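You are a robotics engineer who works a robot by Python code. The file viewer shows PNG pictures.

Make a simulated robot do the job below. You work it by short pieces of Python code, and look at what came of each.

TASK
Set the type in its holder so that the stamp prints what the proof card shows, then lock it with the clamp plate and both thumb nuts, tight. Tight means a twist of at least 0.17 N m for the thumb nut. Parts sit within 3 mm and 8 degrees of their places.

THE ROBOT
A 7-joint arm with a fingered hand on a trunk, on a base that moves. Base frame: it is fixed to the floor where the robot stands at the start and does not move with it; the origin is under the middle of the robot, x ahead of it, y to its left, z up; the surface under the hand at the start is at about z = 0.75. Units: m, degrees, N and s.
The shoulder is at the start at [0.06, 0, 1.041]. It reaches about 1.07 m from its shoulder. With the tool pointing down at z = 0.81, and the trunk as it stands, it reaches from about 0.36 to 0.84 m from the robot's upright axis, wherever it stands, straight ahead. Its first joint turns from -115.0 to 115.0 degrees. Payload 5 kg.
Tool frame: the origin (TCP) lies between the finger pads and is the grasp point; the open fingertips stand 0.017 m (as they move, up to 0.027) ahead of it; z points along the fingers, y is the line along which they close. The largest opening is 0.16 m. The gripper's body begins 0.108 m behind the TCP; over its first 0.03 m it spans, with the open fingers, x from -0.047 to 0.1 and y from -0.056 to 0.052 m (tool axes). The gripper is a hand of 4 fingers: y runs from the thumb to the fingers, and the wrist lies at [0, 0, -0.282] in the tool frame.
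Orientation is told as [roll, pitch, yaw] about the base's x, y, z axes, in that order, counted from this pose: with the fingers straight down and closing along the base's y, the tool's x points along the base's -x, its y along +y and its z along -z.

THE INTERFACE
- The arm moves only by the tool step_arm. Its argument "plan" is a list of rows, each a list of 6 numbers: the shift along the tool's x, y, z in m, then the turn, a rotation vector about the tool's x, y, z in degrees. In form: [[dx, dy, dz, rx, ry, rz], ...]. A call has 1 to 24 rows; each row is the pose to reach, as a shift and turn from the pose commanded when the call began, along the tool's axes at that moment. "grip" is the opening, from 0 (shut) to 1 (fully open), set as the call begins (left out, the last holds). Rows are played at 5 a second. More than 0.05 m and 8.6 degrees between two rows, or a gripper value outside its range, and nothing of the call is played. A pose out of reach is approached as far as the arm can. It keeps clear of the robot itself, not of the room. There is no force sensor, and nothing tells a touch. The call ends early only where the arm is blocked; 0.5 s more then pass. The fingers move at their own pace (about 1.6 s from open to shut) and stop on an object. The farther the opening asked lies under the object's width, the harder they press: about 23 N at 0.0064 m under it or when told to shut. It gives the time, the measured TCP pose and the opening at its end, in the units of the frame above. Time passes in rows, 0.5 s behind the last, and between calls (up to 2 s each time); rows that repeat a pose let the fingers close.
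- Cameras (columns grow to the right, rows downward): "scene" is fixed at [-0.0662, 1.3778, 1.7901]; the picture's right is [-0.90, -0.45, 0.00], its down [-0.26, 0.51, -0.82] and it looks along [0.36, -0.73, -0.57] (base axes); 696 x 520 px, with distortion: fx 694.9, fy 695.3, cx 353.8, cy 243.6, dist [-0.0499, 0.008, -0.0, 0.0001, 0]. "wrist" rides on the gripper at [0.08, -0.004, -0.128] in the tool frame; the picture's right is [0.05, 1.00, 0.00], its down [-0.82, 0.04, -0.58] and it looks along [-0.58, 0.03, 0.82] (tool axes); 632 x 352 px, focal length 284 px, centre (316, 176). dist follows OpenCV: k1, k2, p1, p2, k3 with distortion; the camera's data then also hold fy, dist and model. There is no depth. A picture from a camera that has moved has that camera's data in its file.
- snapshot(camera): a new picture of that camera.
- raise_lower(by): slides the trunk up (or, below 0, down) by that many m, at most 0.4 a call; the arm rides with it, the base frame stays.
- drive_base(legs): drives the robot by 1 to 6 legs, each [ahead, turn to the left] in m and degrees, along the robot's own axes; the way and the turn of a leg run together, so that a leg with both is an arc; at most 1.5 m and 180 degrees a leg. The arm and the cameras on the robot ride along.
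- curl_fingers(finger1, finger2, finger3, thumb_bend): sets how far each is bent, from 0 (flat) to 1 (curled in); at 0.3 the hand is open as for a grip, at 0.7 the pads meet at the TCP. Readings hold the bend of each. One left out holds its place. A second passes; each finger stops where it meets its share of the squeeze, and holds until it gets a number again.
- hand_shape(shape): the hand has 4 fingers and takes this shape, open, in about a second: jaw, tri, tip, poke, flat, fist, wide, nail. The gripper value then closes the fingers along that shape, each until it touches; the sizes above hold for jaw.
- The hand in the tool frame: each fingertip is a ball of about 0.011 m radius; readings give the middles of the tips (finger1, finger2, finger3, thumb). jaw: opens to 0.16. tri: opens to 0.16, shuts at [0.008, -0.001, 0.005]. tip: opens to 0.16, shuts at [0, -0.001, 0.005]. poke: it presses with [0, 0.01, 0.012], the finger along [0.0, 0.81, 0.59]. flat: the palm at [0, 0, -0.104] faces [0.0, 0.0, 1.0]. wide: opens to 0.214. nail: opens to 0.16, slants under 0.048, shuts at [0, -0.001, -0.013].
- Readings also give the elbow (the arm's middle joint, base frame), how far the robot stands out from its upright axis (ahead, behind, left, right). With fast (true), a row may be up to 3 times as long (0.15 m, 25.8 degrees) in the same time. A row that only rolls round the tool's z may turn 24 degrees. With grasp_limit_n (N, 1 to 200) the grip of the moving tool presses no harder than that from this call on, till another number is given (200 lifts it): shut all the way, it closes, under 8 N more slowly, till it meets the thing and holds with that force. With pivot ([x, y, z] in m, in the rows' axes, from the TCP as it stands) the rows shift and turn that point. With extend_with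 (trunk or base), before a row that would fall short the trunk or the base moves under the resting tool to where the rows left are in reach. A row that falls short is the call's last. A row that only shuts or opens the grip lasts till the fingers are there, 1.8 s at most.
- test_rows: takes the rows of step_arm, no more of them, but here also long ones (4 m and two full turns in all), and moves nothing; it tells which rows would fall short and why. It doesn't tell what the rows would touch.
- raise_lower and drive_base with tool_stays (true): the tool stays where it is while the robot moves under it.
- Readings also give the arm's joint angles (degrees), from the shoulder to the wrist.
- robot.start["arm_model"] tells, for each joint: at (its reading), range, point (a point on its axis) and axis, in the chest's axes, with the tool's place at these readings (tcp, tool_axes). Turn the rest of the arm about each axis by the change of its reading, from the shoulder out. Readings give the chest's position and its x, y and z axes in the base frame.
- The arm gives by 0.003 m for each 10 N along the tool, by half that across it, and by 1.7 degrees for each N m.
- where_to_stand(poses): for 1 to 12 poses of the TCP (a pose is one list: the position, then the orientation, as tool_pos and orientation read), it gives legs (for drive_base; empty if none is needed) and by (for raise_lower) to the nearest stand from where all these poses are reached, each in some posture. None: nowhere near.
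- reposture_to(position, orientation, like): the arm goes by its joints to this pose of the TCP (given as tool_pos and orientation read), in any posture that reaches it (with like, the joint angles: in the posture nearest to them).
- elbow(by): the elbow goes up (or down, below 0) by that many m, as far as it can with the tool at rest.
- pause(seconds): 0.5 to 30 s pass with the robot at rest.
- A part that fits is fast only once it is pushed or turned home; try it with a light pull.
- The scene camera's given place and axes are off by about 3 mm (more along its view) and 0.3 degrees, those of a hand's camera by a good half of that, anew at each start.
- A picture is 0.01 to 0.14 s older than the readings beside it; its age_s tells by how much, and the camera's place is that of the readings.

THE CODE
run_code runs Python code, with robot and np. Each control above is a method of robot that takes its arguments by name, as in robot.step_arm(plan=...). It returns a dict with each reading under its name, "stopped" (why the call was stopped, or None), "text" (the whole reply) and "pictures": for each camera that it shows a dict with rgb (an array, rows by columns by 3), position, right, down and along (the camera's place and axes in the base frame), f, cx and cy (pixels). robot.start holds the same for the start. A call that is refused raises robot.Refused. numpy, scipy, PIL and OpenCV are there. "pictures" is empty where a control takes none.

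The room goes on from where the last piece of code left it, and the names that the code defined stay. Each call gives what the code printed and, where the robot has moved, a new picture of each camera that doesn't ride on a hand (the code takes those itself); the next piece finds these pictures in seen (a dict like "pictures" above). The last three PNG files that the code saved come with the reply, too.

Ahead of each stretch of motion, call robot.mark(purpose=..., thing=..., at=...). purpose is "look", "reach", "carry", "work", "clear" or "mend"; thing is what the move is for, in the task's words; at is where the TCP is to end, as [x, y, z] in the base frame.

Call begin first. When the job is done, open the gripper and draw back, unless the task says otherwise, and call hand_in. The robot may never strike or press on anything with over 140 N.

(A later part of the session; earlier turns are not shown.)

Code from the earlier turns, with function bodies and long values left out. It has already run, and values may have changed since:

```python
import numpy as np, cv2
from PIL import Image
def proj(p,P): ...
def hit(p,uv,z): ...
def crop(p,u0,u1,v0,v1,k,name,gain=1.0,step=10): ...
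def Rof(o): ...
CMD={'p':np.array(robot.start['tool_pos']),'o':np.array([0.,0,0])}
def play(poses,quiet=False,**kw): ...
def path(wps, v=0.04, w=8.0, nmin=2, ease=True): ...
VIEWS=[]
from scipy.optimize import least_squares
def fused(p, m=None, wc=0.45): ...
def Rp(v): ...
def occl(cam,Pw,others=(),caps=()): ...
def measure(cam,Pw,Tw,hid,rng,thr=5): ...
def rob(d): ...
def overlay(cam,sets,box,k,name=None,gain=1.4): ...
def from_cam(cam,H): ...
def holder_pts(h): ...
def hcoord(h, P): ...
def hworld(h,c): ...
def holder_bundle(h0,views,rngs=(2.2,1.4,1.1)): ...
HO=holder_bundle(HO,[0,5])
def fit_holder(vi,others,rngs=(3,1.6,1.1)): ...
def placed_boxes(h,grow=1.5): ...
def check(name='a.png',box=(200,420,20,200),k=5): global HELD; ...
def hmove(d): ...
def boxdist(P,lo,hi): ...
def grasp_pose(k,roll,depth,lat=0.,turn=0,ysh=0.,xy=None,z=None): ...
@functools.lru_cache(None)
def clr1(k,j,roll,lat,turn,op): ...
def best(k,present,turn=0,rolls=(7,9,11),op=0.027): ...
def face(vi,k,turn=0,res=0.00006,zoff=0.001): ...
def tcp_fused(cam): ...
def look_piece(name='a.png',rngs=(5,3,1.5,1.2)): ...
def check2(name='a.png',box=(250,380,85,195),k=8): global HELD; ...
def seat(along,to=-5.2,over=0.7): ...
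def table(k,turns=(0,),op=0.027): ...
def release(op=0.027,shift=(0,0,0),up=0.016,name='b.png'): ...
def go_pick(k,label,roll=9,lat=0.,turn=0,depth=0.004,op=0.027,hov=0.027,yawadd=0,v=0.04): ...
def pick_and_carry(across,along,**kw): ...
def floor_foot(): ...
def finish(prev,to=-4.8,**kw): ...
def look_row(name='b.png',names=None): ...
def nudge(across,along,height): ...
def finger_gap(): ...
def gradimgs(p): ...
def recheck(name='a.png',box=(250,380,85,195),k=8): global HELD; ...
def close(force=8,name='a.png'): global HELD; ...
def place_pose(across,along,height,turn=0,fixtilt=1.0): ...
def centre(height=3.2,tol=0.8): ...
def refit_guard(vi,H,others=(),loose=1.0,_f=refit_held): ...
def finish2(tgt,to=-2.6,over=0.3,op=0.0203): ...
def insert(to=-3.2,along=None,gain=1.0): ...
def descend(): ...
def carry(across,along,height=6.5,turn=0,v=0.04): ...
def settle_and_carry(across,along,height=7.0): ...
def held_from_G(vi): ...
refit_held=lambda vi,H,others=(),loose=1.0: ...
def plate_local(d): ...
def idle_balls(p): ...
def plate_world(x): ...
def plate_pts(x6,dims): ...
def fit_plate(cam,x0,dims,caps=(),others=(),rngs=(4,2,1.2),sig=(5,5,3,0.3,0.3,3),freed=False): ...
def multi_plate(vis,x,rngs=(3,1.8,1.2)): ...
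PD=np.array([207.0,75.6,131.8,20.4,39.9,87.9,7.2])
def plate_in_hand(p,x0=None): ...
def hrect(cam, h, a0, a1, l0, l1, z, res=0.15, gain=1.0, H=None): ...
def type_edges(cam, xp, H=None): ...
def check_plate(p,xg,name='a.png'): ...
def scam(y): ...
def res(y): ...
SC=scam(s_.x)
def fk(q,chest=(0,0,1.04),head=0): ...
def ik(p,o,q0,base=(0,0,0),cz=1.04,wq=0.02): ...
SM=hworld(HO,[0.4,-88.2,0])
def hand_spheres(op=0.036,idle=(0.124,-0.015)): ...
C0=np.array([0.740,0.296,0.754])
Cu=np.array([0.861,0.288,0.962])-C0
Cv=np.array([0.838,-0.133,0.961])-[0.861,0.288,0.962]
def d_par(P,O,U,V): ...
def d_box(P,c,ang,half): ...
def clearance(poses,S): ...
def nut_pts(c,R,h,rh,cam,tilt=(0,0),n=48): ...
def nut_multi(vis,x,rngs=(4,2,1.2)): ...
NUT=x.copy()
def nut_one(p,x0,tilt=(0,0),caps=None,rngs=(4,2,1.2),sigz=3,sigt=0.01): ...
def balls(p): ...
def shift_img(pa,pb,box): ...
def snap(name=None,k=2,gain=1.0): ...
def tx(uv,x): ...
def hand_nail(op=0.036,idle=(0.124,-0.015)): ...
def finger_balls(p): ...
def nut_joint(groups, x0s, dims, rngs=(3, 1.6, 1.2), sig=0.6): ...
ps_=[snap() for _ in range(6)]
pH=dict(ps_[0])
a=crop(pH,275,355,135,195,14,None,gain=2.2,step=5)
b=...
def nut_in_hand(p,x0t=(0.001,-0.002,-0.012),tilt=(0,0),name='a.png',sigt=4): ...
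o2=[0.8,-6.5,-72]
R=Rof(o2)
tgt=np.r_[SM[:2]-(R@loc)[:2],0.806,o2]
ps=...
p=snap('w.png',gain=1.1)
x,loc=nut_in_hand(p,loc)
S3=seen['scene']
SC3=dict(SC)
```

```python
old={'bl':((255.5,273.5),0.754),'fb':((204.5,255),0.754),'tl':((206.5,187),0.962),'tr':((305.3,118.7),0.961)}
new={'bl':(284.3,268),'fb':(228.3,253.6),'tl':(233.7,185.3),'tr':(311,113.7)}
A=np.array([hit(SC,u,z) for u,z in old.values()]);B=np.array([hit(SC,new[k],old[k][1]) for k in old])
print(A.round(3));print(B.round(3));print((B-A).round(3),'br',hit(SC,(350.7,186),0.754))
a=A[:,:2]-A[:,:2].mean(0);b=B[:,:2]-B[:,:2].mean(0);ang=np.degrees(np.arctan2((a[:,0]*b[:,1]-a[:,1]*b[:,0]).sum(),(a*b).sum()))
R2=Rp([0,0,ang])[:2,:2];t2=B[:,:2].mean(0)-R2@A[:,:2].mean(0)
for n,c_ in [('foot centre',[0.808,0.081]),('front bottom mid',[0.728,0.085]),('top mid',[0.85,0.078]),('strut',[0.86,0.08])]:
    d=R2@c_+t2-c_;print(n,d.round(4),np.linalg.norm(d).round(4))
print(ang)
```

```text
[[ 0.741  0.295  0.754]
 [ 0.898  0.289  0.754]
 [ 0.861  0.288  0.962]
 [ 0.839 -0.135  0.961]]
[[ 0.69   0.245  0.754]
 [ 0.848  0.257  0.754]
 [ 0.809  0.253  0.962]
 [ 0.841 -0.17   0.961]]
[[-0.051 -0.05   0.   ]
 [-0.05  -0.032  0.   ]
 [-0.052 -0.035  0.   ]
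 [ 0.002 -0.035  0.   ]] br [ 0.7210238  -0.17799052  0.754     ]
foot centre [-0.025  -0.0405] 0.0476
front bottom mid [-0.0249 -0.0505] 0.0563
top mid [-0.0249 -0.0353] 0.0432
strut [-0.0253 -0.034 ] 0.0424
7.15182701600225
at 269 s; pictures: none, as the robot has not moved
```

```python
CARD={'R':Rp([0,0,ang]),'t':np.r_[t2,0]}
def clearance(poses,S):
    out={};Rc,tc_=CARD['R'],CARD['t']
    for i,q in enumerate(poses):
        P=np.asarray(q[:3])+S[:,:3]@Rof(q[3:]).T;Q=(P-tc_)@Rc
        D={'card':d_par(Q,C0,Cu,Cv),'strut':d_par(Q,np.array([0.885,0.209,0.754]),np.array([-0.064,0,0.15]),np.array([-0.015,-0.25,0])),'foot':d_par(Q,C0,np.array([0.158,-0.008,0]),Cv),
           'rack':d_box(P,np.array([0.630,0.574,0.81]),-4.2,np.array([0.205,0.10,0.057])),'wall':(1.032+0.061*(P[:,1]-0.226)-P[:,0])*0.998,
           'rest':d_box(P,np.array([0.648,0.271,0.759]),-4.6,np.array([0.047,0.082,0.008])),'tray':d_box(P,np.array([0.49,0.03,0.758]),2,np.array([0.125,0.125,0.007])),
           'spares':d_box(P,np.array([0.43,0.02,0.772]),0,np.array([0.06,0.11,0.017])),'table':P[:,2]-0.7515}
        for k,d in D.items():
            d=d-S[:,3];j=d.argmin()
            if k not in out or d[j]<out[k][0]: out[k]=(round(float(d[j]),4),i,S[j,:3].round(3).tolist())
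    return out
def safe(poses,S,m=0.008,skip=()):
    cl=clearance(poses,S);print({k:v[0] for k,v in cl.items()})
    bad={k:v for k,v in cl.items() if v[0]<m and k not in skip}
    assert not bad,bad
    return poses
p=VIEWS[-1];cam=fused(p);VS1=len(VIEWS)-1
xp,uv,e=fit_plate(cam,np.r_[HO[0],HO[1],HO[3]+4,0,0,HO[2]],PD,caps=finger_balls(p)+[(x[:3]*1e-3-[0,0,0.004],0.0135)],others=placed_boxes(HO),sig=(3,3,0.5,0.2,0.2,0.3));print('plate',hcoord(HO,xp[:3]*1e-3).round(2),xp[3:6].round(2),e.std().round(2),len(e))
st=[hworld(HO,[0.4+2.95*np.cos(a),-88.2+2.95*np.sin(a),h]) for a in np.arange(0,6.28,0.4) for h in (4,15)]
overlay(cam,[(proj(cam,np.array(st)),(255,0,0))],(290,335,108,150),22,'a.png',gain=1.1)
for h in (14,15,16): print(h,hcoord(HO,hit(cam,(311.2,137.7),0.7715+h*1e-3)).round(1))
print(hcoord(HO,hit(cam,np.array([(306.5,118.3),(318.3,122),(302,128.7),(314,132.3)]),0.7755)).round(1))
for n,uv_ in [('tray corner',(171,161)),('tray',(417,222)),('tray far',(347,316))]: print(n,hit(cam,uv_,0.765).round(3))
for n,uv_ in [('Y',(267,233)),('F',(201,255)),('M',(251,304))]: print(n,hit(cam,uv_,0.787).round(3))
```

```text
plate [-0.47  0.16  4.29] [-0.06 -0.01 -1.5 ] 0.3 53
14 [  0.9 -89.5  14. ]
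15 [  0.7 -88.8  15. ]
16 [  0.4 -88.2  16. ]
[[ -4.2 -84.1   4. ]
 [  3.2 -83.8   4. ]
 [ -4.2 -91.8   4. ]
 [  3.6 -91.5   4. ]]
tray corner [0.377 0.136 0.765]
tray [0.582 0.138 0.765]
tray far [ 0.609 -0.066  0.765]
Y [0.457 0.107 0.787]
F [0.411 0.058 0.787]
M [ 0.472 -0.022  0.787]
at 269 s; pictures: a.png
```

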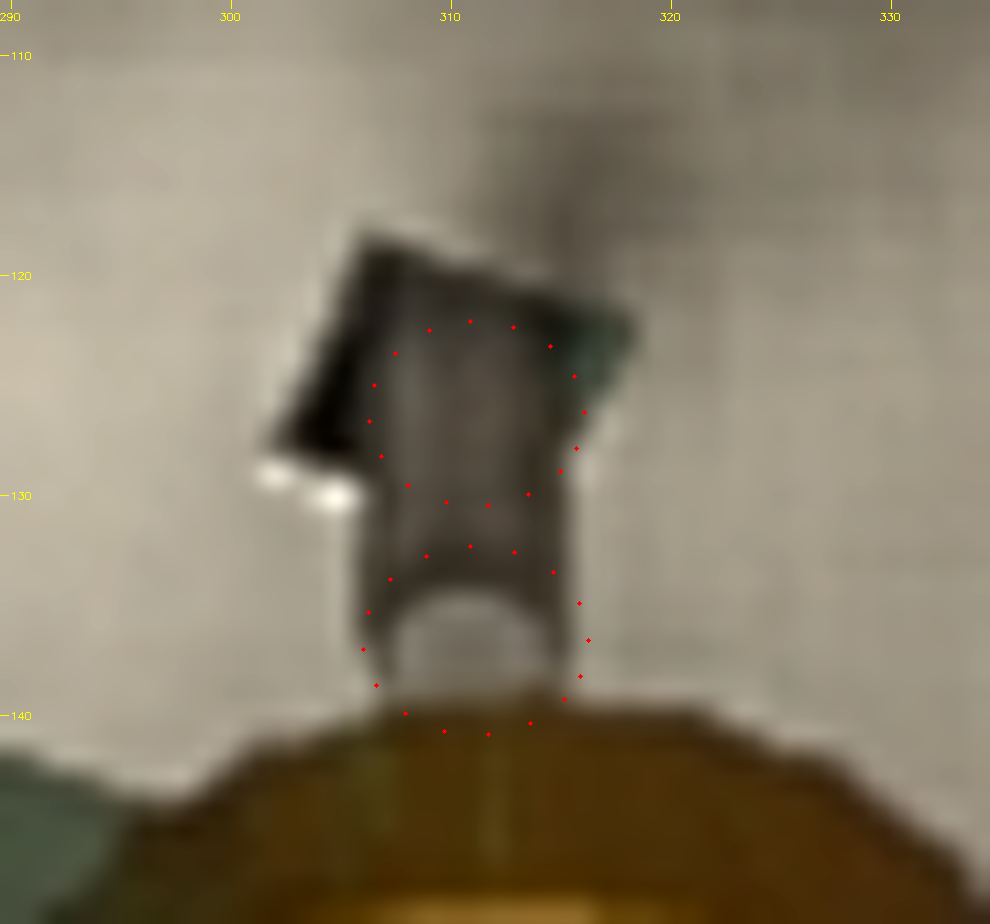

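```python
x_,_=nut_in_hand(VIEWS[153],name=None)
STUD={-1:np.array([0.2,-88.1]),1:np.array([0.4,88.2])};POFF=np.array([-0.47,0.16])
def nut_vs_stud(p,side,loc,name='a.png'):
    x,loc=nut_in_hand(p,loc,name=name);cam=fused(p)
    xp,uv,e=fit_plate(cam,np.r_[HO[0],HO[1],HO[3]+4.2,0,0,-1.5],PD,caps=finger_balls(p)+[(x[:3]*1e-3-[0,0,0.004],0.0135)],others=placed_boxes(HO),sig=(3,3,0.6,0.1,0.1,0.05))
    pc=hcoord(HO,xp[:3]*1e-3);st=STUD[side]+pc[:2]-POFF;nc=hcoord(HO,x[:3]*1e-3)
    print('plate',pc.round(2),len(e),'nut-stud',(nc[:2]-st).round(2),'nut top over plate',round(nc[2]-pc[2],1))
    return nc[:2]-st,nc[2]-pc[2],loc
ps=path([np.r_[CMD['p']+hmove([-0.5,-1.1,-16]),0.2,-6.5,-72]],v=0.006)
r=play(safe(ps,hand_nail(0.02,(0.10,0.002)),0.004))
p=snap('w.png',gain=1.1)
d,h,loc=nut_vs_stud(p,-1,loc)
```

```text
nut [780.2 329.6 763.9   0.   -1.2] holder [319.5  45.6  -7.6] in tool [  1.2  -1.8 -13.4] 74
{'card': 0.1205, 'strut': 0.2189, 'foot': 0.1205, 'rack': 0.1779, 'wall': 0.453, 'rest': 0.0276, 'tray': 0.0383, 'spares': 0.0448, 'table': 0.0215}
t 270.3 pos [0.46, 0.2024, 0.7883] ori [0.0, -6.6, -72.2] open 0.0188 stop None | cmd [0.46   0.2013 0.79  ] [  0.2  -6.5 -72. ]
   tips [[0.0298, 0.1004, 0.0024], [0.0005, 0.0177, -0.0118], [-0.0294, 0.0997, 0.0021], [0.0006, -0.024, -0.0143]] J [17.6, 19.6, -21.8, 133.4, -7.1, 32.5, -10.7]
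nut [458.3 203.2 800.1   0.1  -1.5] holder [  0.7 -88.6  28.6] in tool [  0.6  -1.5 -11.8] 73
plate [-0.44 -0.05  4.21] 42 nut-stud [ 0.52 -0.27] nut top over plate 24.4
at 270 s; pictures: scene, w.png, a.png
```

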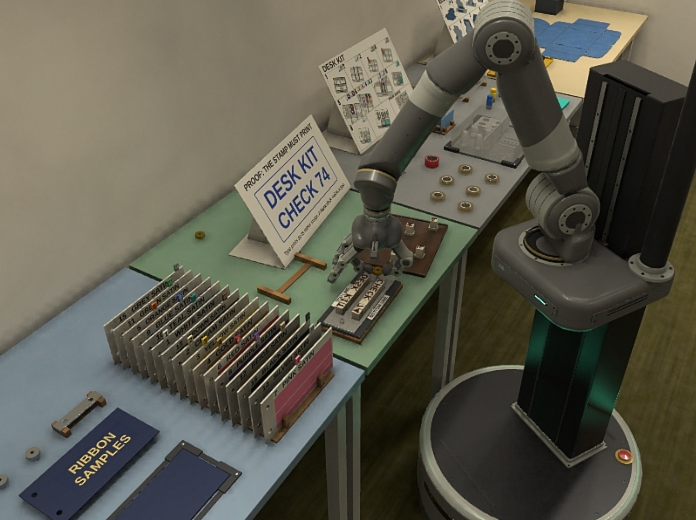

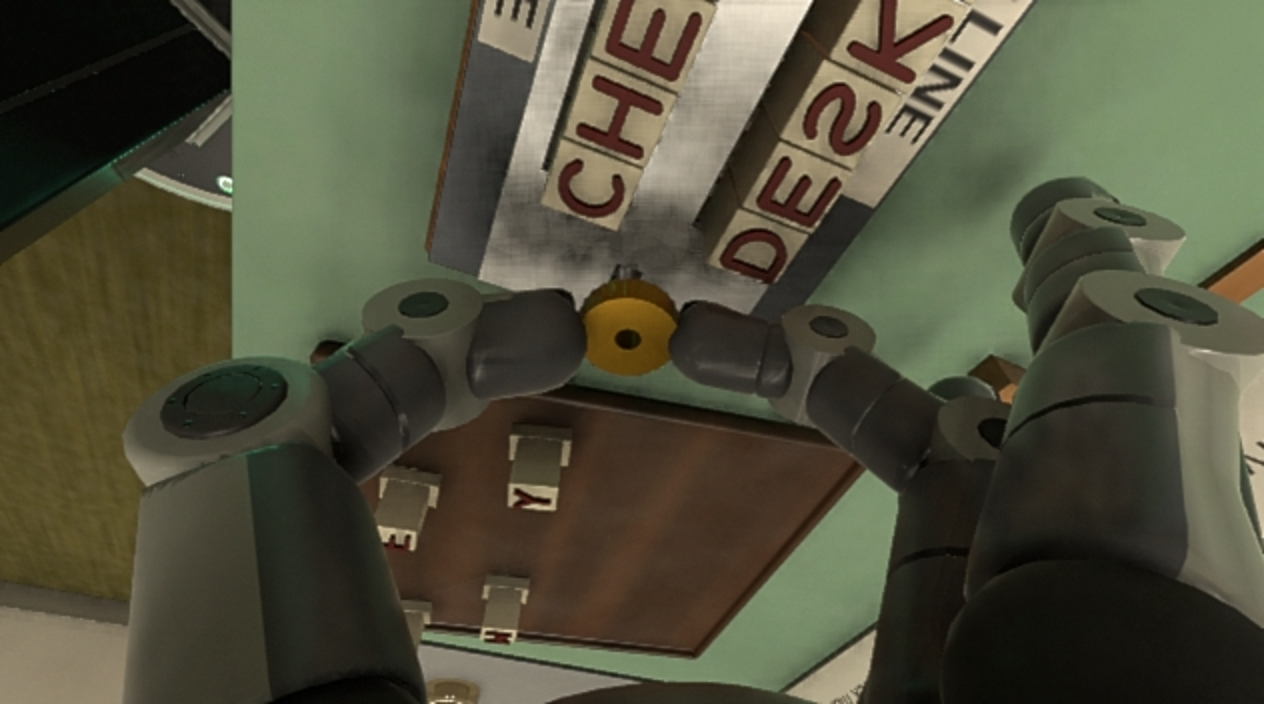

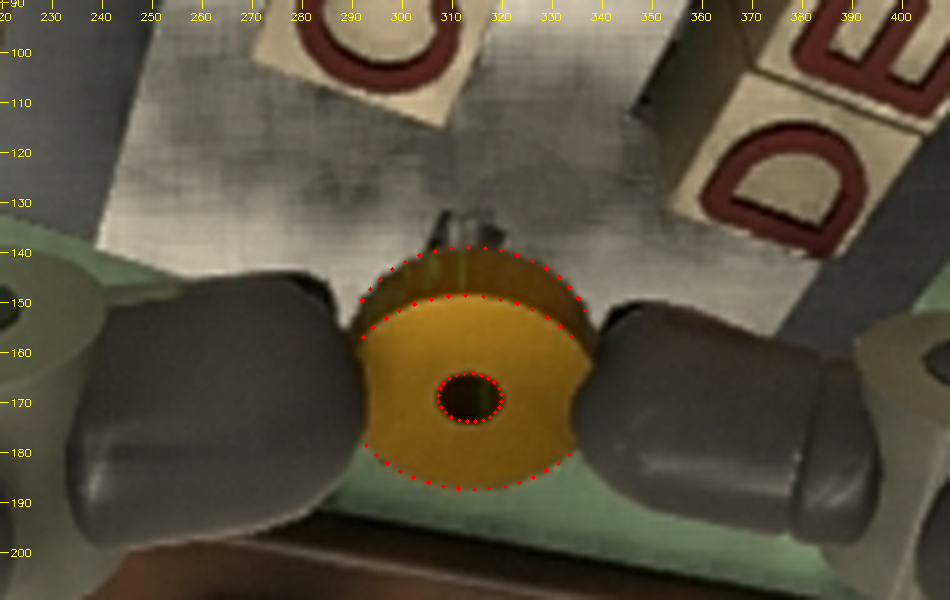

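```python
pa=VIEWS[-1]
r=play(path([np.r_[CMD['p']+hmove([-0.6,0.2,-1.5]),0,-6.5,-72],np.r_[CMD['p']+hmove([-0.6,0.2,-5]),0,-6.5,-72]],v=0.002))
p=snap('w.png',gain=1.1)
d,h,loc=nut_vs_stud(p,-1,loc)
print('nut shift px',shift_img(pa,p,(298,330,152,180)),'scene',shift_img(pa,p,(270,320,60,118)))
```

```text
t 271.6 pos [0.4604, 0.2031, 0.7834] ori [0.0, -6.6, -72.2] open 0.0188 stop None | cmd [0.4594 0.2015 0.785 ] [  0.   -6.5 -72. ]
   tips [[0.0298, 0.1004, 0.0024], [0.0005, 0.0177, -0.0118], [-0.0294, 0.0997, 0.0021], [0.0006, -0.024, -0.0143]] J [17.7, 20.2, -21.5, 133.5, -6.5, 31.6, -10.6]
nut [457.8 204.8 795.4  -0.9  -1.3] holder [  0.3 -87.   23.9] in tool [  0.7  -1.6 -12.1] 73
plate [-0.45  0.    4.16] 35 nut-stud [0.03 1.23] nut top over plate 19.8
nut shift px [-0.08  0.08] scene [-0.75  7.22]
at 272 s; pictures: scene, w.png, a.png
```

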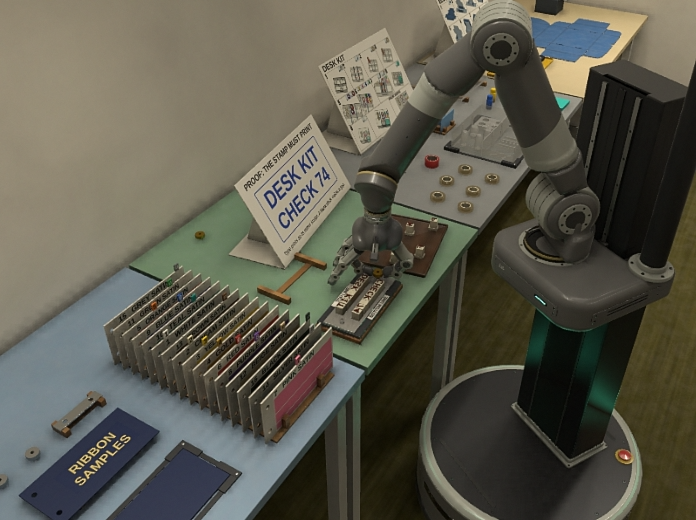

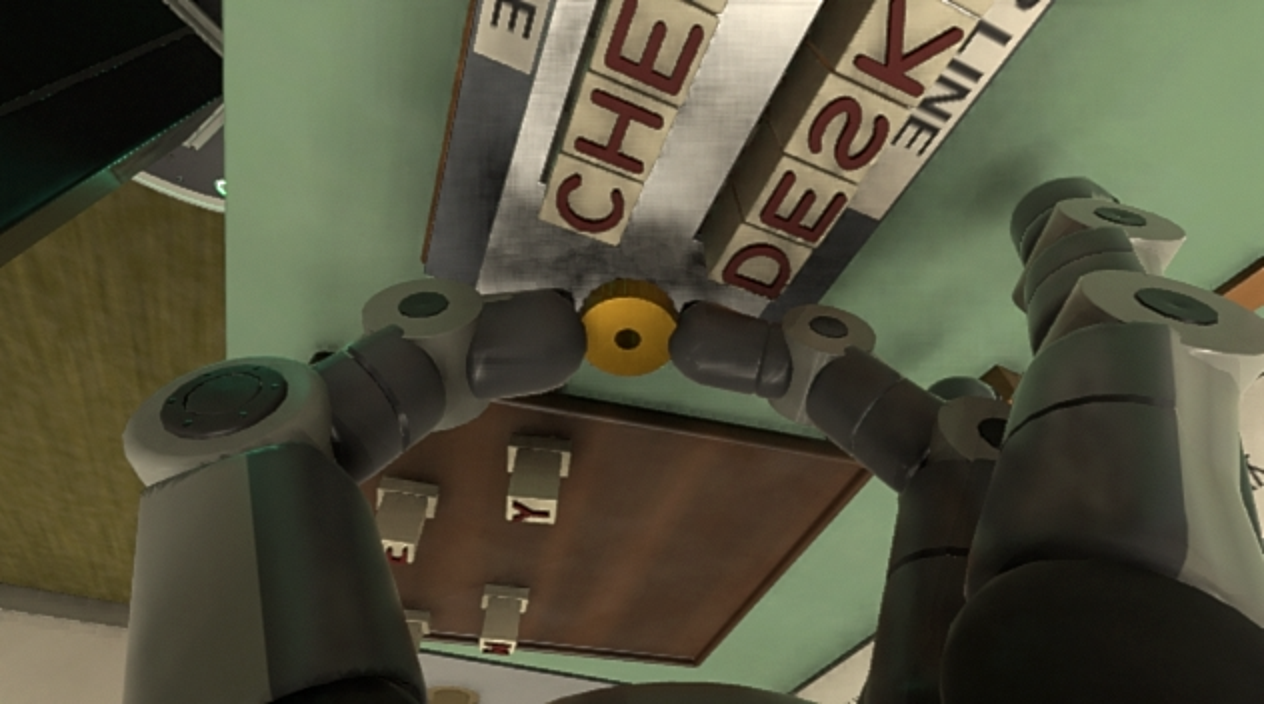

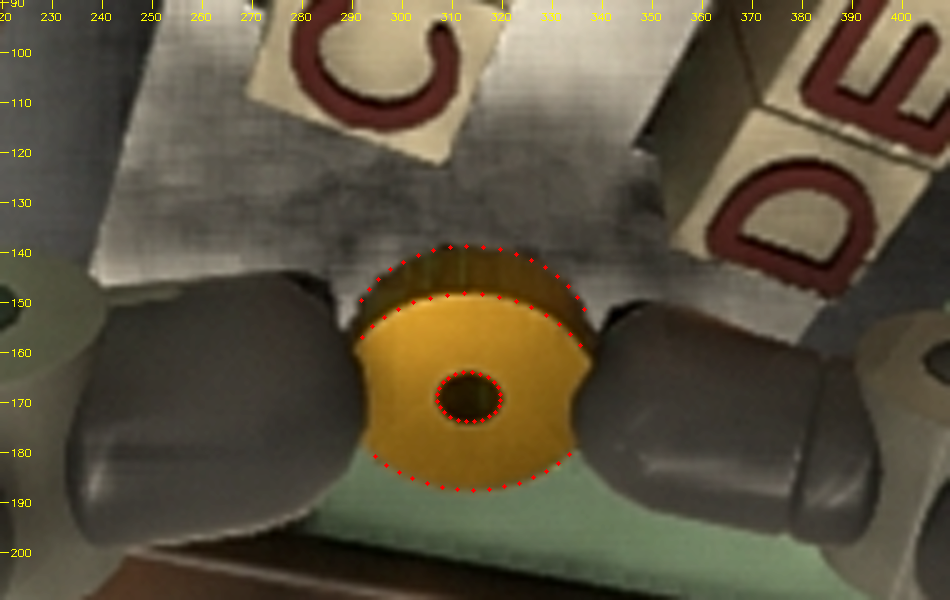

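```python
def ref_pts():
    P=[];T=[];N=[]
    for row in (-20,20):
        for l in (-57,-41,-25,-9,7,23,39,56.7):
            for s in (-1,1):
                for d in (-5,-2.5,0,2.5,5): P.append([row+0.1+8.9*s,l+d,21.9]);T.append([0,1,0]);N.append([s,0,0])
        for l,s in ((-64.7,-1),(-49,0),(-33,0),(-17,0),(15,0),(31,0),(49.1,-1),(64.5,1),(46.7,1)):
            for d in (-7.5,-6,-4,-2,0,2,4,6,7.5): P.append([row+d,l,21.9]);T.append([1,0,0]);N.append([0,s,0])
    Rh=Rp([0,0,HO[2]]);P=np.array([hworld(HO,c_) for c_ in P]);T=np.array(T)@Rh.T;N=np.array(N)@Rh.T
    P2,T2,K,R=plate_pts(np.r_[hworld(HO,[-0.4,0.1,4.2])*1e3,0,0,-1.5],PD);N2=np.c_[K[:,:2],0*K[:,0]]@R.T;k=K[:,2]<2
    return np.r_[P,P2[k]],np.r_[T,T2[k]],np.r_[N,N2[k]],np.r_[np.zeros(len(P),bool),np.ones(k.sum(),bool)]
RP,RT,RN,RISP=ref_pts()
def register(p,caps=(),name=None,rngs=(3,1.6,1.1)):
    cam=fused(p);o=np.zeros(3);caps=finger_balls(p)+list(caps)
    dv=cam['position']-RP;face=(RN*dv).sum(1)/np.linalg.norm(dv,axis=1)
    hid=occl(cam,RP,(),[(a,b+0.001) for a,b in caps])|(RISP&((face>0.05)|occl(cam,RP,placed_boxes(HO))))
    for rng in rngs:
        q,nn,ok=measure(cam,RP+o*1e-3,RT,hid,rng)
        s=least_squares(lambda o:np.r_[0.5*rob(((proj(cam,RP+o*1e-3)-q)*nn).sum(1)[ok]/(0.5 if rng<2 else 1)),o/[1.5,1.5,0.8]],o);o=s.x
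    c2=dict(cam);c2['position']=cam['position']-o*1e-3
    if name: overlay(c2,[(proj(c2,RP)[ok],(255,0,0))],(180,450,0,220),4,name,gain=1.0)
    return c2,o,ok.sum()
def nut_fit(p,c2,x0,tilt=(0,0),sigt=4,sigz=2,rngs=(4,2,1.2),caps=None):
    x=np.r_[x0[:3],tilt].astype(float);x00=x.copy();caps=finger_balls(p) if caps is None else caps
    for rng in rngs:
        P,T,hid=nut_pts(x[:3],*NUT[3:6],c2,x[3:]);q,nn,ok=measure(c2,P,T,hid|occl(c2,P,(),caps),rng,thr=4)
        x=least_squares(lambda y:np.r_[0.5*rob(((proj(c2,nut_pts(y[:3],*NUT[3:6],c2,y[3:])[0])-q)*nn).sum(1)[ok]/(0.4 if rng<2 else 1)),(y[2]-x00[2])/sigz,(y[3:]-x00[3:])/sigt],x).x
    return x,proj(c2,nut_pts(x[:3],*NUT[3:6],c2,x[3:])[0])[ok]
def held(p,loc,name=None):
    tc,Rt=tcp_fused(fused(p));n0=tc+Rt@loc
    c2,o,n=register(p,[(n0-[0,0,0.004],0.0135)],name)
    x,uv=nut_fit(p,c2,n0*1e3-o);tc,Rt=tcp_fused(c2)
    print('reg',o.round(1),n,'| nut',hcoord(HO,x[:3]*1e-3).round(2),'tilt',x[3:].round(1),'| tcp',hcoord(HO,tc).round(2),'loc',(Rt.T@(x[:3]-tc*1e3)).round(1))
    return x,c2
for i in range(VS1,len(VIEWS)):
    x,c2=held(VIEWS[i],loc,'a.png')
    if i==VS1: print('stud',hcoord(HO,hit(c2,(310.7,137.3),0.7868)).round(2),hcoord(HO,hit(c2,(310.7,126),0.7757)).round(2))
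```

```text
reg [-0.1 -0.3  0. ] 155 | nut [  1.04 -85.98  45.59] tilt [-0.5 -1.9] | tcp [  3.32 -87.38  33.54] loc [  0.7  -1.5 -12.2]
stud [  0.34 -88.17  15.3 ] [  0.1  -87.63   4.2 ]
reg [-0.1 -0.1  0.2] 144 | nut [  0.84 -88.48  28.42] tilt [ 0.2 -1.5] | tcp [  2.91 -89.8   16.69] loc [  0.6  -1.5 -11.9]
reg [-0.1 -0.2  0.2] 148 | nut [  0.38 -86.74  23.78] tilt [-0.9 -1.4] | tcp [  2.6  -88.26  11.84] loc [  0.8  -1.6 -12.1]
at 272 s; pictures: a.png
```

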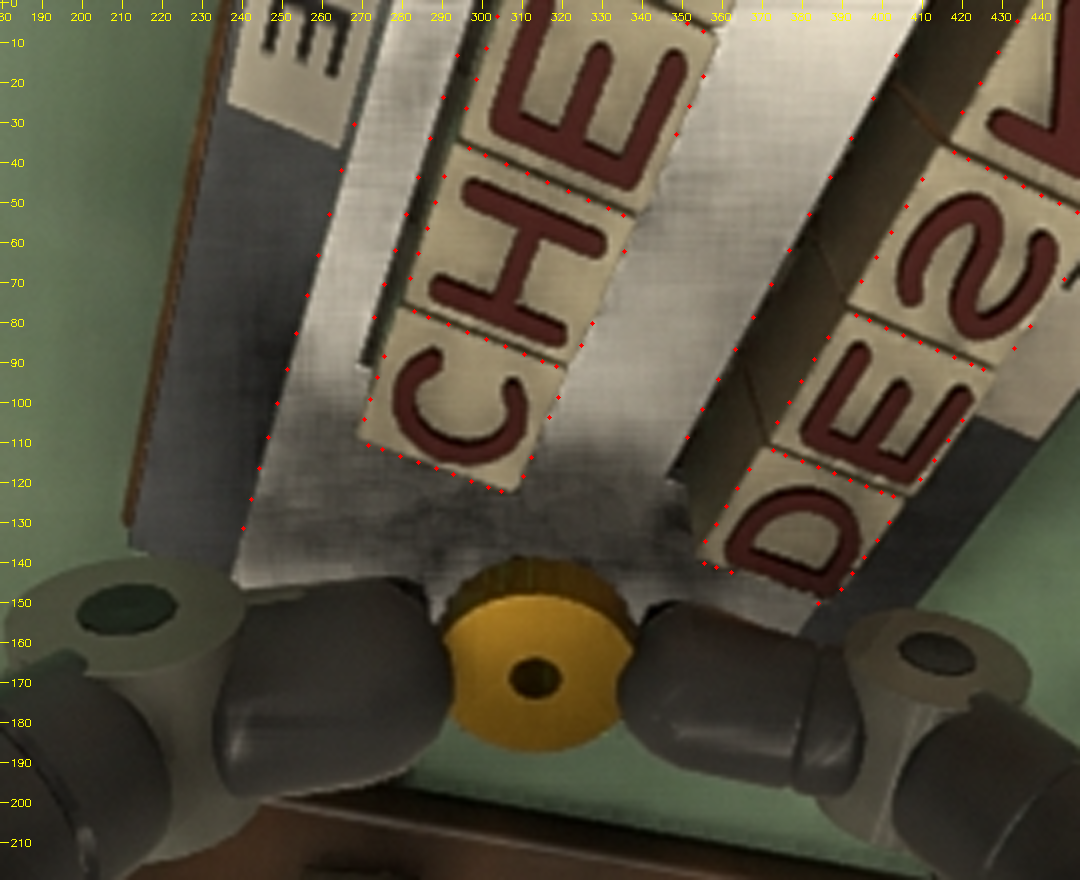

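```python
pa=VIEWS[-1]
r=play(path([np.r_[CMD['p']+hmove([-0.2,-0.9,-0.6]),0,-6.5,-72],np.r_[CMD['p']+hmove([-0.2,-0.9,-2.5]),0,-6.5,-72]],v=0.002))
p=snap('w.png',gain=1.1)
x,c2=held(p,loc,'a.png')
print('nut shift px',shift_img(pa,p,(298,330,152,180)),'scene',shift_img(pa,p,(270,320,60,118)))
```

```text
t 272.1 pos [0.4608, 0.2015, 0.7808] ori [0.0, -6.6, -72.2] open 0.0188 stop None | cmd [0.4592 0.2006 0.7825] [  0.   -6.5 -72. ]
   tips [[0.0298, 0.1004, 0.0024], [0.0005, 0.0177, -0.0118], [-0.0294, 0.0997, 0.0021], [0.0006, -0.024, -0.0143]] J [18.0, 20.5, -21.4, 133.7, -6.2, 31.1, -10.8]
reg [0.4 0.3 0.3] 150 | nut [  0.19 -88.93  21.19] tilt [ 3.5 -0.4] | tcp [  2.34 -90.45   9.34] loc [  0.8  -1.5 -12. ]
nut shift px [ 0.1  -0.37] scene [ 1.28 -0.49]
at 272 s; pictures: scene, w.png, a.png
```

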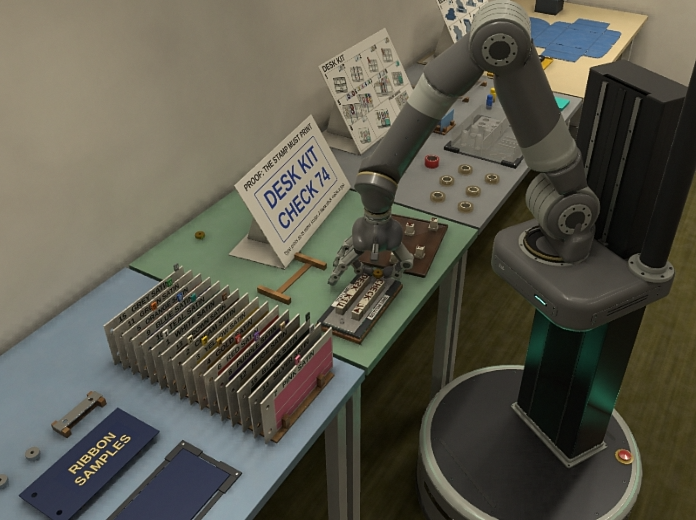

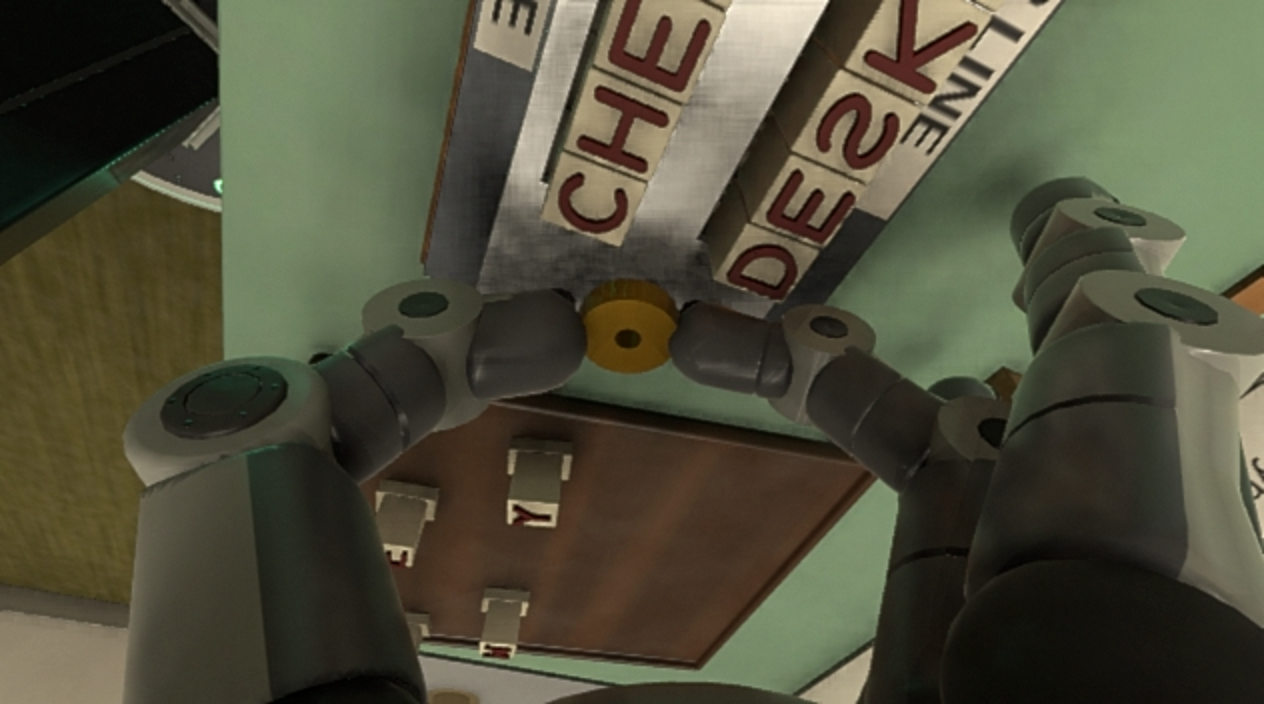

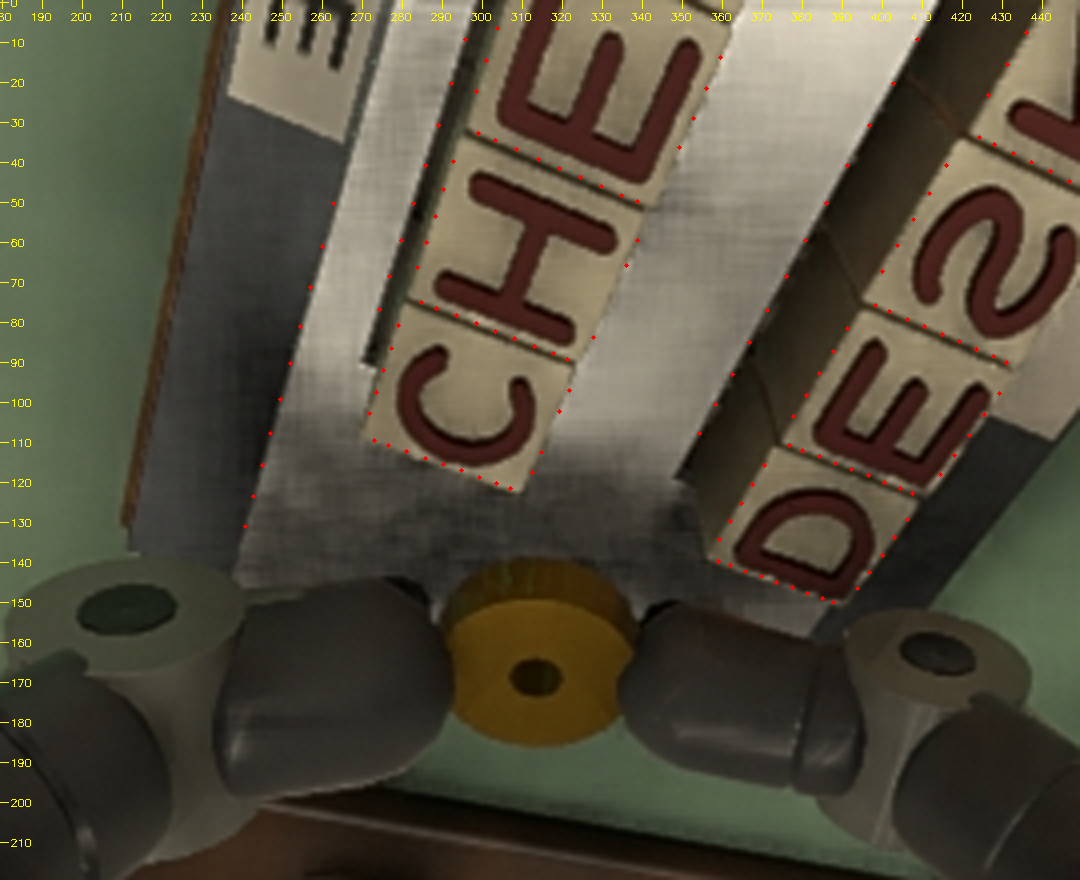

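```python
pa=VIEWS[-1]
r=play(path([np.r_[CMD['p']+hmove([0,0.3,-2.5]),0,-6.5,-72.5]],v=0.002))
p=snap('w.png',gain=1.4)
x,c2=held(p,loc,None);crop(p,240,400,110,210,6,'a.png',gain=2.0)
print('nut shift px',shift_img(pa,p,(298,330,152,180)),'scene',shift_img(pa,p,(270,320,60,118)))
```

```text
t 272.9 pos [0.4608, 0.2018, 0.7796] ori [0.0, -6.6, -72.2] open 0.0189 stop None | cmd [0.4592 0.2009 0.78  ] [  0.   -6.5 -72.5]
   tips [[0.0298, 0.1004, 0.0024], [0.0003, 0.0186, -0.0117], [-0.0294, 0.0997, 0.0021], [0.0006, -0.024, -0.0143]] J [18.1, 20.8, -21.3, 133.7, -6.0, 30.8, -10.7]
reg [-0.   0.1  0.9] 154 | nut [  0.22 -88.17  19.97] tilt [0.4 0.3] | tcp [  2.3  -89.86   7.66] loc [  0.9  -1.4 -12.5]
nut shift px [0.36 0.72] scene [-0.59  3.42]
at 273 s; pictures: scene, w.png, a.png
```

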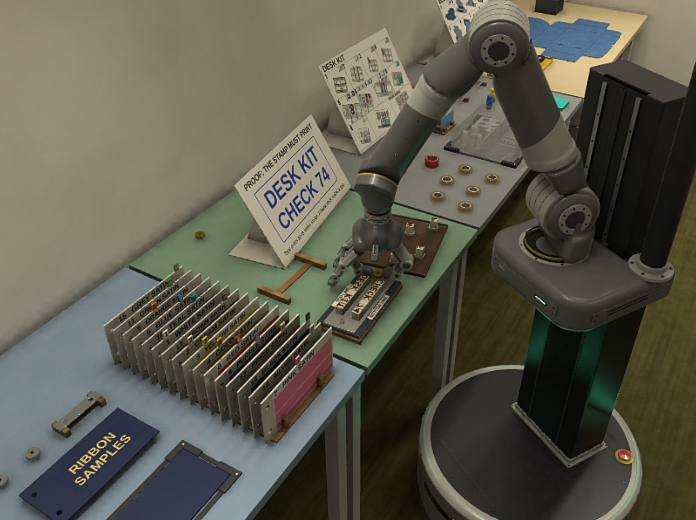

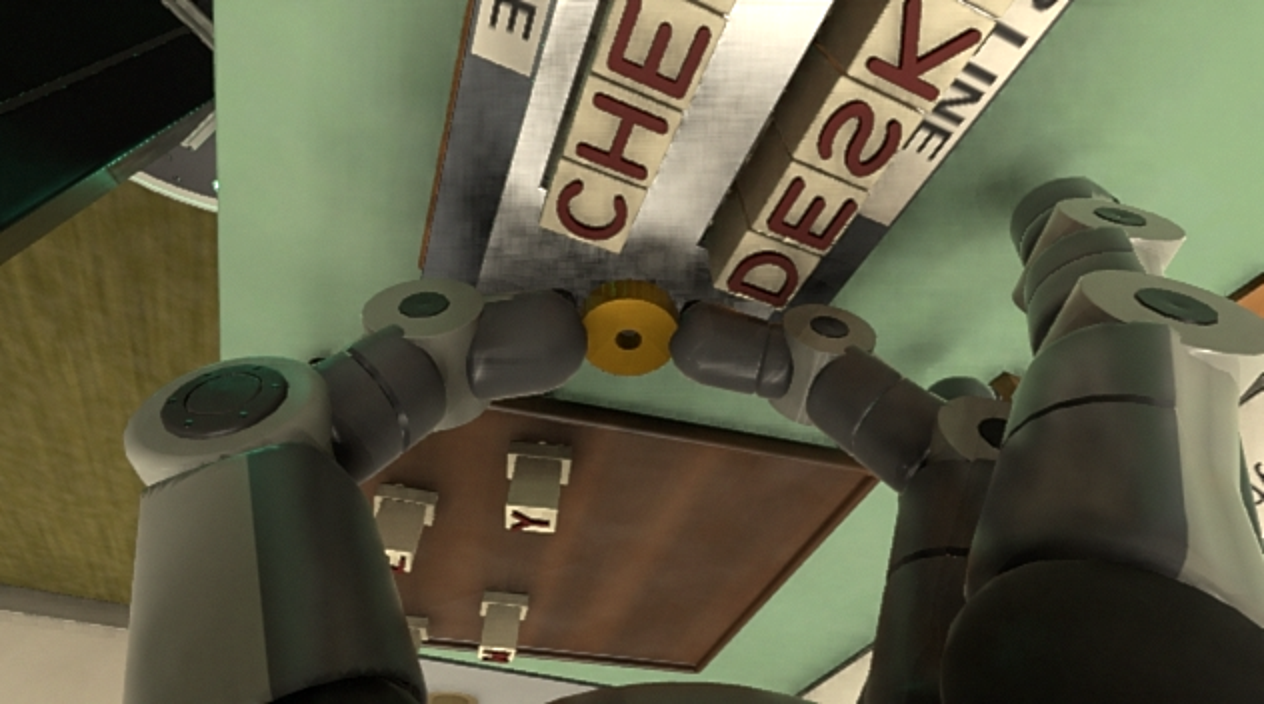

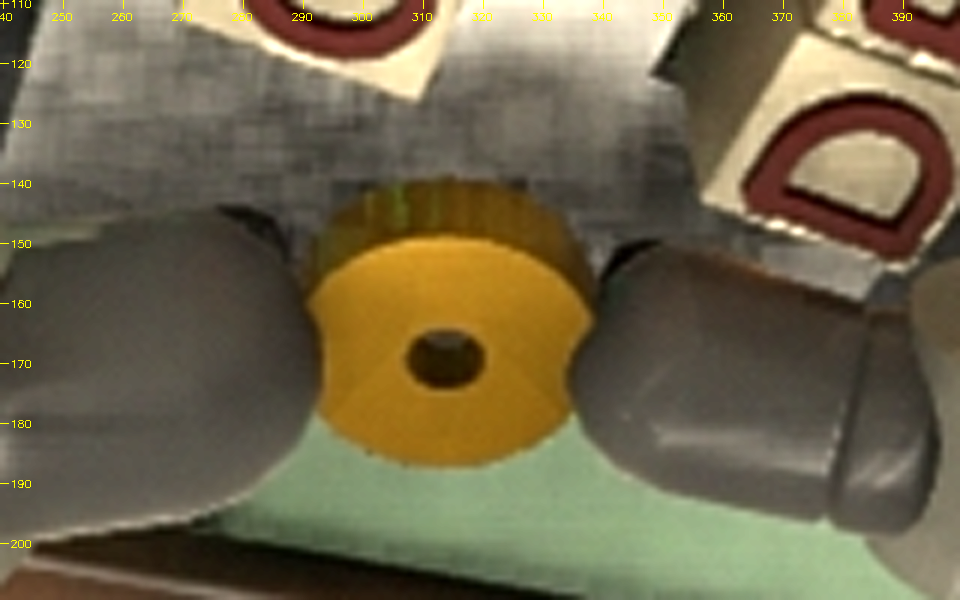

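```python
import time
def tip_cloud(shape,fb,tb):
    # surface points of the two working fingertips (tool frame, mm); fb,tb = ball centres
    out=[]
    D=((np.array([0,24,-9.]),10.3,11.3,11.3),(np.array([0,-22.6,-7.]),12.7,14.2,13.3)) if shape=='nail' else ((np.array([0,20.4,-16.3]),10.5,11.3,11.3),(np.array([0,-11.5,-20.3]),12.9,14.2,13.3))
    g=np.array([[np.cos(a)*np.cos(e),np.sin(a)*np.cos(e),np.sin(e)] for e in np.radians(np.arange(-45,91,15)) for a in np.radians(np.arange(0,360,12))])
    for b,(d,r_,rh,hw) in zip((fb,tb),D):
        pts=[b+f*d+r_*g for f in np.linspace(0,1,10)]
        pts.append(np.array([b+d+[x_,rh*np.cos(a),rh*np.sin(a)] for x_ in np.linspace(-hw,hw,7) for a in np.radians(np.arange(0,360,10))]))
        out.append(np.vstack(pts))
    return out
def type_gap(cloud,tcp_h,o):
    # tcp_h: TCP in holder axes (mm)
    R=Rp([0,0,-HO[2]])@Rof(o);res=[]
    for C in cloud:
        P=np.abs(np.asarray(tcp_h)+C@R.T*1.0);P[:,2]=(np.asarray(tcp_h)+C@R.T)[:,2]
        d=np.minimum(d_box(P,np.array([20.1,0,0]),0,np.array([9.2,64.9,22])),d_box(P,np.array([20.1,0,0]),0,np.array([7.5,64,24.4])))
        res.append(d.min())
    return res
def yaw_range(shape,fb,tb,loc,nut_h,rp,side=-1,m=1.5,mid=-91.4):
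    cl=tip_cloud(shape,np.array(fb,float),np.array(tb,float));lim=[]
    for sg in (1,-1):
        for th in np.arange(0,90,0.5):
            o=[rp[0],rp[1],mid+sg*th];t=np.array([0.2,88.2*side,nut_h])-Rp([0,0,-HO[2]])@Rof(o)@np.array(loc,float)
            if min(type_gap(cl,t,o))<m: break
        lim.append(sg*(th-0.5))
    return lim
for H in (20,17.5,15.1):
    print(H,'nail now',yaw_range('nail',[0,18.3,-11.8],[0,-24.2,-14.3],[0.8,-1.5,-12.3],H,(0,-6.5)),
      'nail up d0',yaw_range('nail',[0,18.3,-11.8],[0,-24.2,-14.3],[0,-1.5,-10],H,(0,0)),
      'nail d4',yaw_range('nail',[0,18,-11.8],[0,-23.8,-14.3],[4,-1.5,-10],H,(0,0)),
      'nail d4 p10',yaw_range('nail',[0,18,-11.8],[0,-23.8,-14.3],[4,-1.5,-10],H,(0,10)),
      'tip d0',yaw_range('tip',[0,22,5],[0,-24.5,3.5],[0,0,8],H,(0,0)),'tip d4 p10',yaw_range('tip',[0,22,5],[0,-24.5,3.5],[4,0,8],H,(0,10)))
```

```text
20 nail now [np.float64(19.5), np.float64(-16.5)] nail up d0 [np.float64(19.5), np.float64(-15.0)] nail d4 [np.float64(25.0), np.float64(-21.5)] nail d4 p10 [np.float64(26.5), np.float64(-21.5)] tip d0 [np.float64(26.0), np.float64(-22.0)] tip d4 p10 [np.float64(36.0), np.float64(-32.0)]
17.5 nail now [np.float64(19.5), np.float64(-16.5)] nail up d0 [np.float64(18.5), np.float64(-15.0)] nail d4 [np.float64(25.0), np.float64(-21.5)] nail d4 p10 [np.float64(25.5), np.float64(-21.5)] tip d0 [np.float64(24.0), np.float64(-21.0)] tip d4 p10 [np.float64(33.5), np.float64(-31.0)]
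15.1 nail now [np.float64(19.5), np.float64(-16.5)] nail up d0 [np.float64(18.5), np.float64(-15.0)] nail d4 [np.float64(25.0), np.float64(-21.5)] nail d4 p10 [np.float64(25.5), np.float64(-21.5)] tip d0 [np.float64(22.0), np.float64(-20.0)] tip d4 p10 [np.float64(31.5), np.float64(-30.5)]
at 273 s; pictures: none, as the robot has not moved
```

```python
robot.mark(purpose='work',thing='thumb nut',at=[float(SM[0]),float(SM[1]),0.779])
loc=np.array([0.0008,-0.0015,-0.0123])
def about(C,loc,o): return np.r_[np.asarray(C)-Rof(o)@loc,o]
CN=CMD['p']+Rof(CMD['o'])@loc;print(CN,hworld(HO,[0.2,-88.2,20]))
ps=[about(CN,loc,[0,-6.5,y_]) for y_ in np.linspace(-72.5,-107.5,6)[1:]]
cl=clearance(ps,hand_nail(0.02,(0.10,0.002)));print(cl)
assert min(v[0] for v in cl.values())>0.003
t0=time.time();r=play(ps);print(time.time()-t0)
p=snap('w.png',gain=1.4)
x,c2=held(p,loc,None);crop(p,240,400,110,210,6,'a.png',gain=2.0);
```

```text
[0.45710306 0.20253299 0.79213037] [0.45776041 0.2036211  0.7915    ]
{'card': (0.1186, 3, [0.03, 0.1, 0.002]), 'strut': (0.2224, 0, [-0.03, 0.087, -0.065]), 'foot': (0.1186, 3, [0.03, 0.1, 0.002]), 'rack': (0.1711, 3, [0.085, -0.012, -0.121]), 'wall': (0.4541, 0, [-0.03, 0.1, 0.002]), 'rest': (0.0216, 4, [0.03, 0.1, 0.002]), 'tray': (0.0044, 3, [-0.03, 0.1, 0.002]), 'spares': (0.0411, 4, [-0.03, 0.097, -0.015]), 'table': (0.0111, 0, [0.03, 0.1, 0.002])}
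t 274.2 pos [0.4589, 0.201, 0.7784] ori [0.1, -6.6, -107.7] open 0.0193 stop None | cmd [0.4579 0.2    0.78  ] [   0.    -6.5 -107.5]
   tips [[0.0298, 0.1004, 0.0024], [0.0003, 0.0186, -0.0117], [-0.0294, 0.0997, 0.0021], [0.0006, -0.024, -0.0143]] J [12.4, 23.8, -28.8, 130.7, 1.0, 37.3, 14.1]
3.7959721088409424
reg [0.8 0.4 0.9] 132 | nut [ -0.01 -88.22  19.35] tilt [-0.5  0.2] | tcp [  0.46 -91.15   6.7 ] loc [  1.2  -1.3 -12.9]
at 274 s; pictures: scene, w.png, a.png
```

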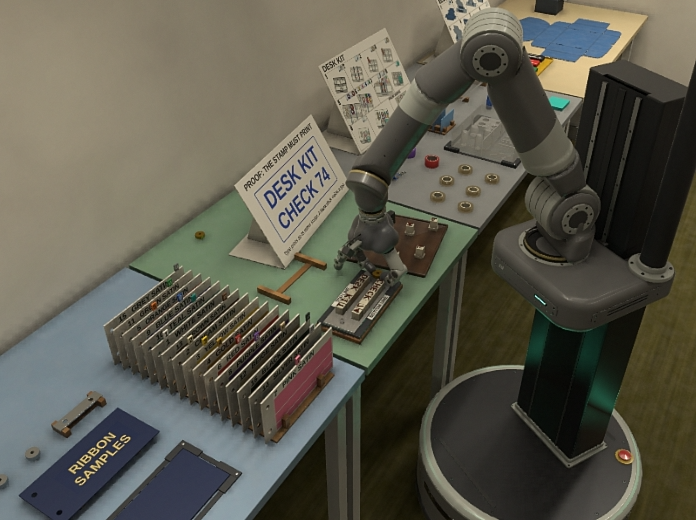

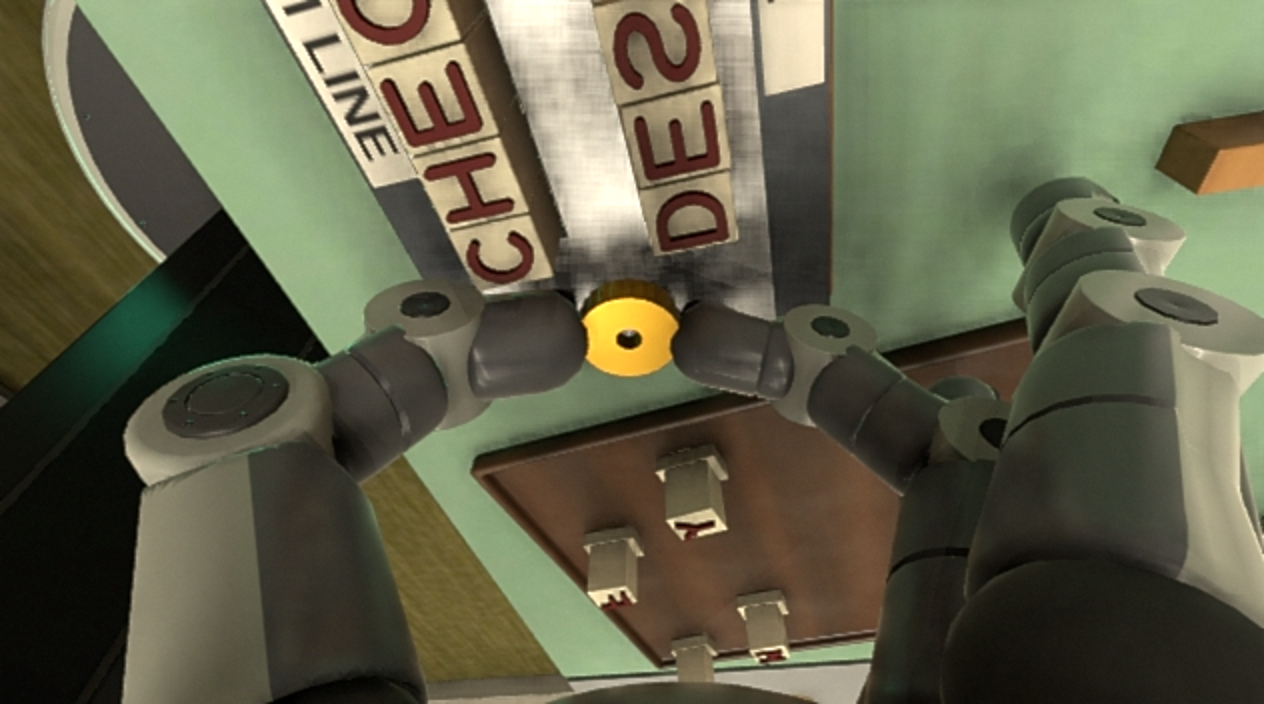

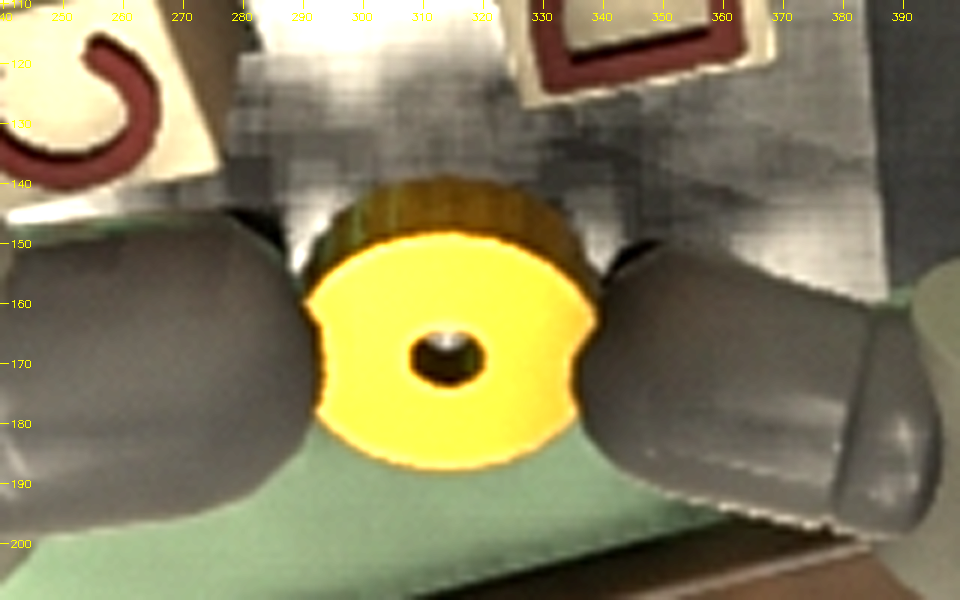

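```python
CN=CN+hmove([0.1,0.2,0.0]);loc=np.array([0.003,-0.0013,-0.012])
print(yaw_range('nail',[0,18.3,-11.8],[0,-24.2,-14.3],loc*1e3,19,(0.5,0)),yaw_range('nail',[0,26,-11.8],[0,-28.5,-14.3],loc*1e3,19,(0.5,0)))
cur=np.r_[CMD['p'],CMD['o']]
ps=[cur,cur]+[about(CN,loc*f+(1-f)*np.array([0.0008,-0.0015,-0.0123]),[0.5*f,-6.5*(1-f),-107.5+f*38.5]) for f in np.linspace(0,1,6)[1:]]
r=play(ps,grip=0.205)
p=snap('w.png',gain=1.4)
def free_nut(p,side,h0,name='a.png'):
    n0=hworld(HO,[0.2,88.2*side,h0]);c2,o,n=register(p,[(n0-[0,0,0.004],0.0135)])
    x,uv=nut_fit(p,c2,n0*1e3,sigt=2);tc,Rt=tcp_fused(c2);nh=hcoord(HO,x[:3]*1e-3)
    hz=hcoord(HO,x[:3]*1e-3);cp=hcoord(HO,c2['position']);hl=hz[2]+(88.2*side-hz[1])*(cp[2]-hz[2])/(cp[1]-hz[1])
    print('reg',o.round(1),n,'| nut',nh.round(2),'top on axis',round(hl,2),'tilt',x[3:].round(1),'| nut in tool',(Rt.T@(x[:3]-tc*1e3)).round(1))
    if name: crop(p,260,370,115,205,9,name,gain=1.5)
    return x,c2,hl
x,c2,hl=free_nut(p,-1,19.3)
```

```text
[np.float64(23.5), np.float64(-20.0)] [np.float64(25.5), np.float64(-21.0)]
t 276.9 pos [0.4592, 0.2007, 0.778] ori [0.6, -0.1, -68.5] open 0.0325 stop None | cmd [0.4596 0.2004 0.7801] [  0.5  -0.  -69. ]
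   tips [[0.0303, 0.1222, -0.0126], [-0.0004, 0.0271, -0.012], [-0.0302, 0.1188, -0.0103], [-0.0004, -0.0293, -0.0142]] J [29.8, 19.8, -13.9, 133.8, 2.4, 31.0, -26.8]
reg [-0.5 -0.1  0.1] 153 | nut [  0.2  -87.33  20.09] top on axis 18.62 tilt [0.3 0.1] | nut in tool [  3.7  -0.4 -13.1]
at 277 s; pictures: scene, w.png, a.png
```

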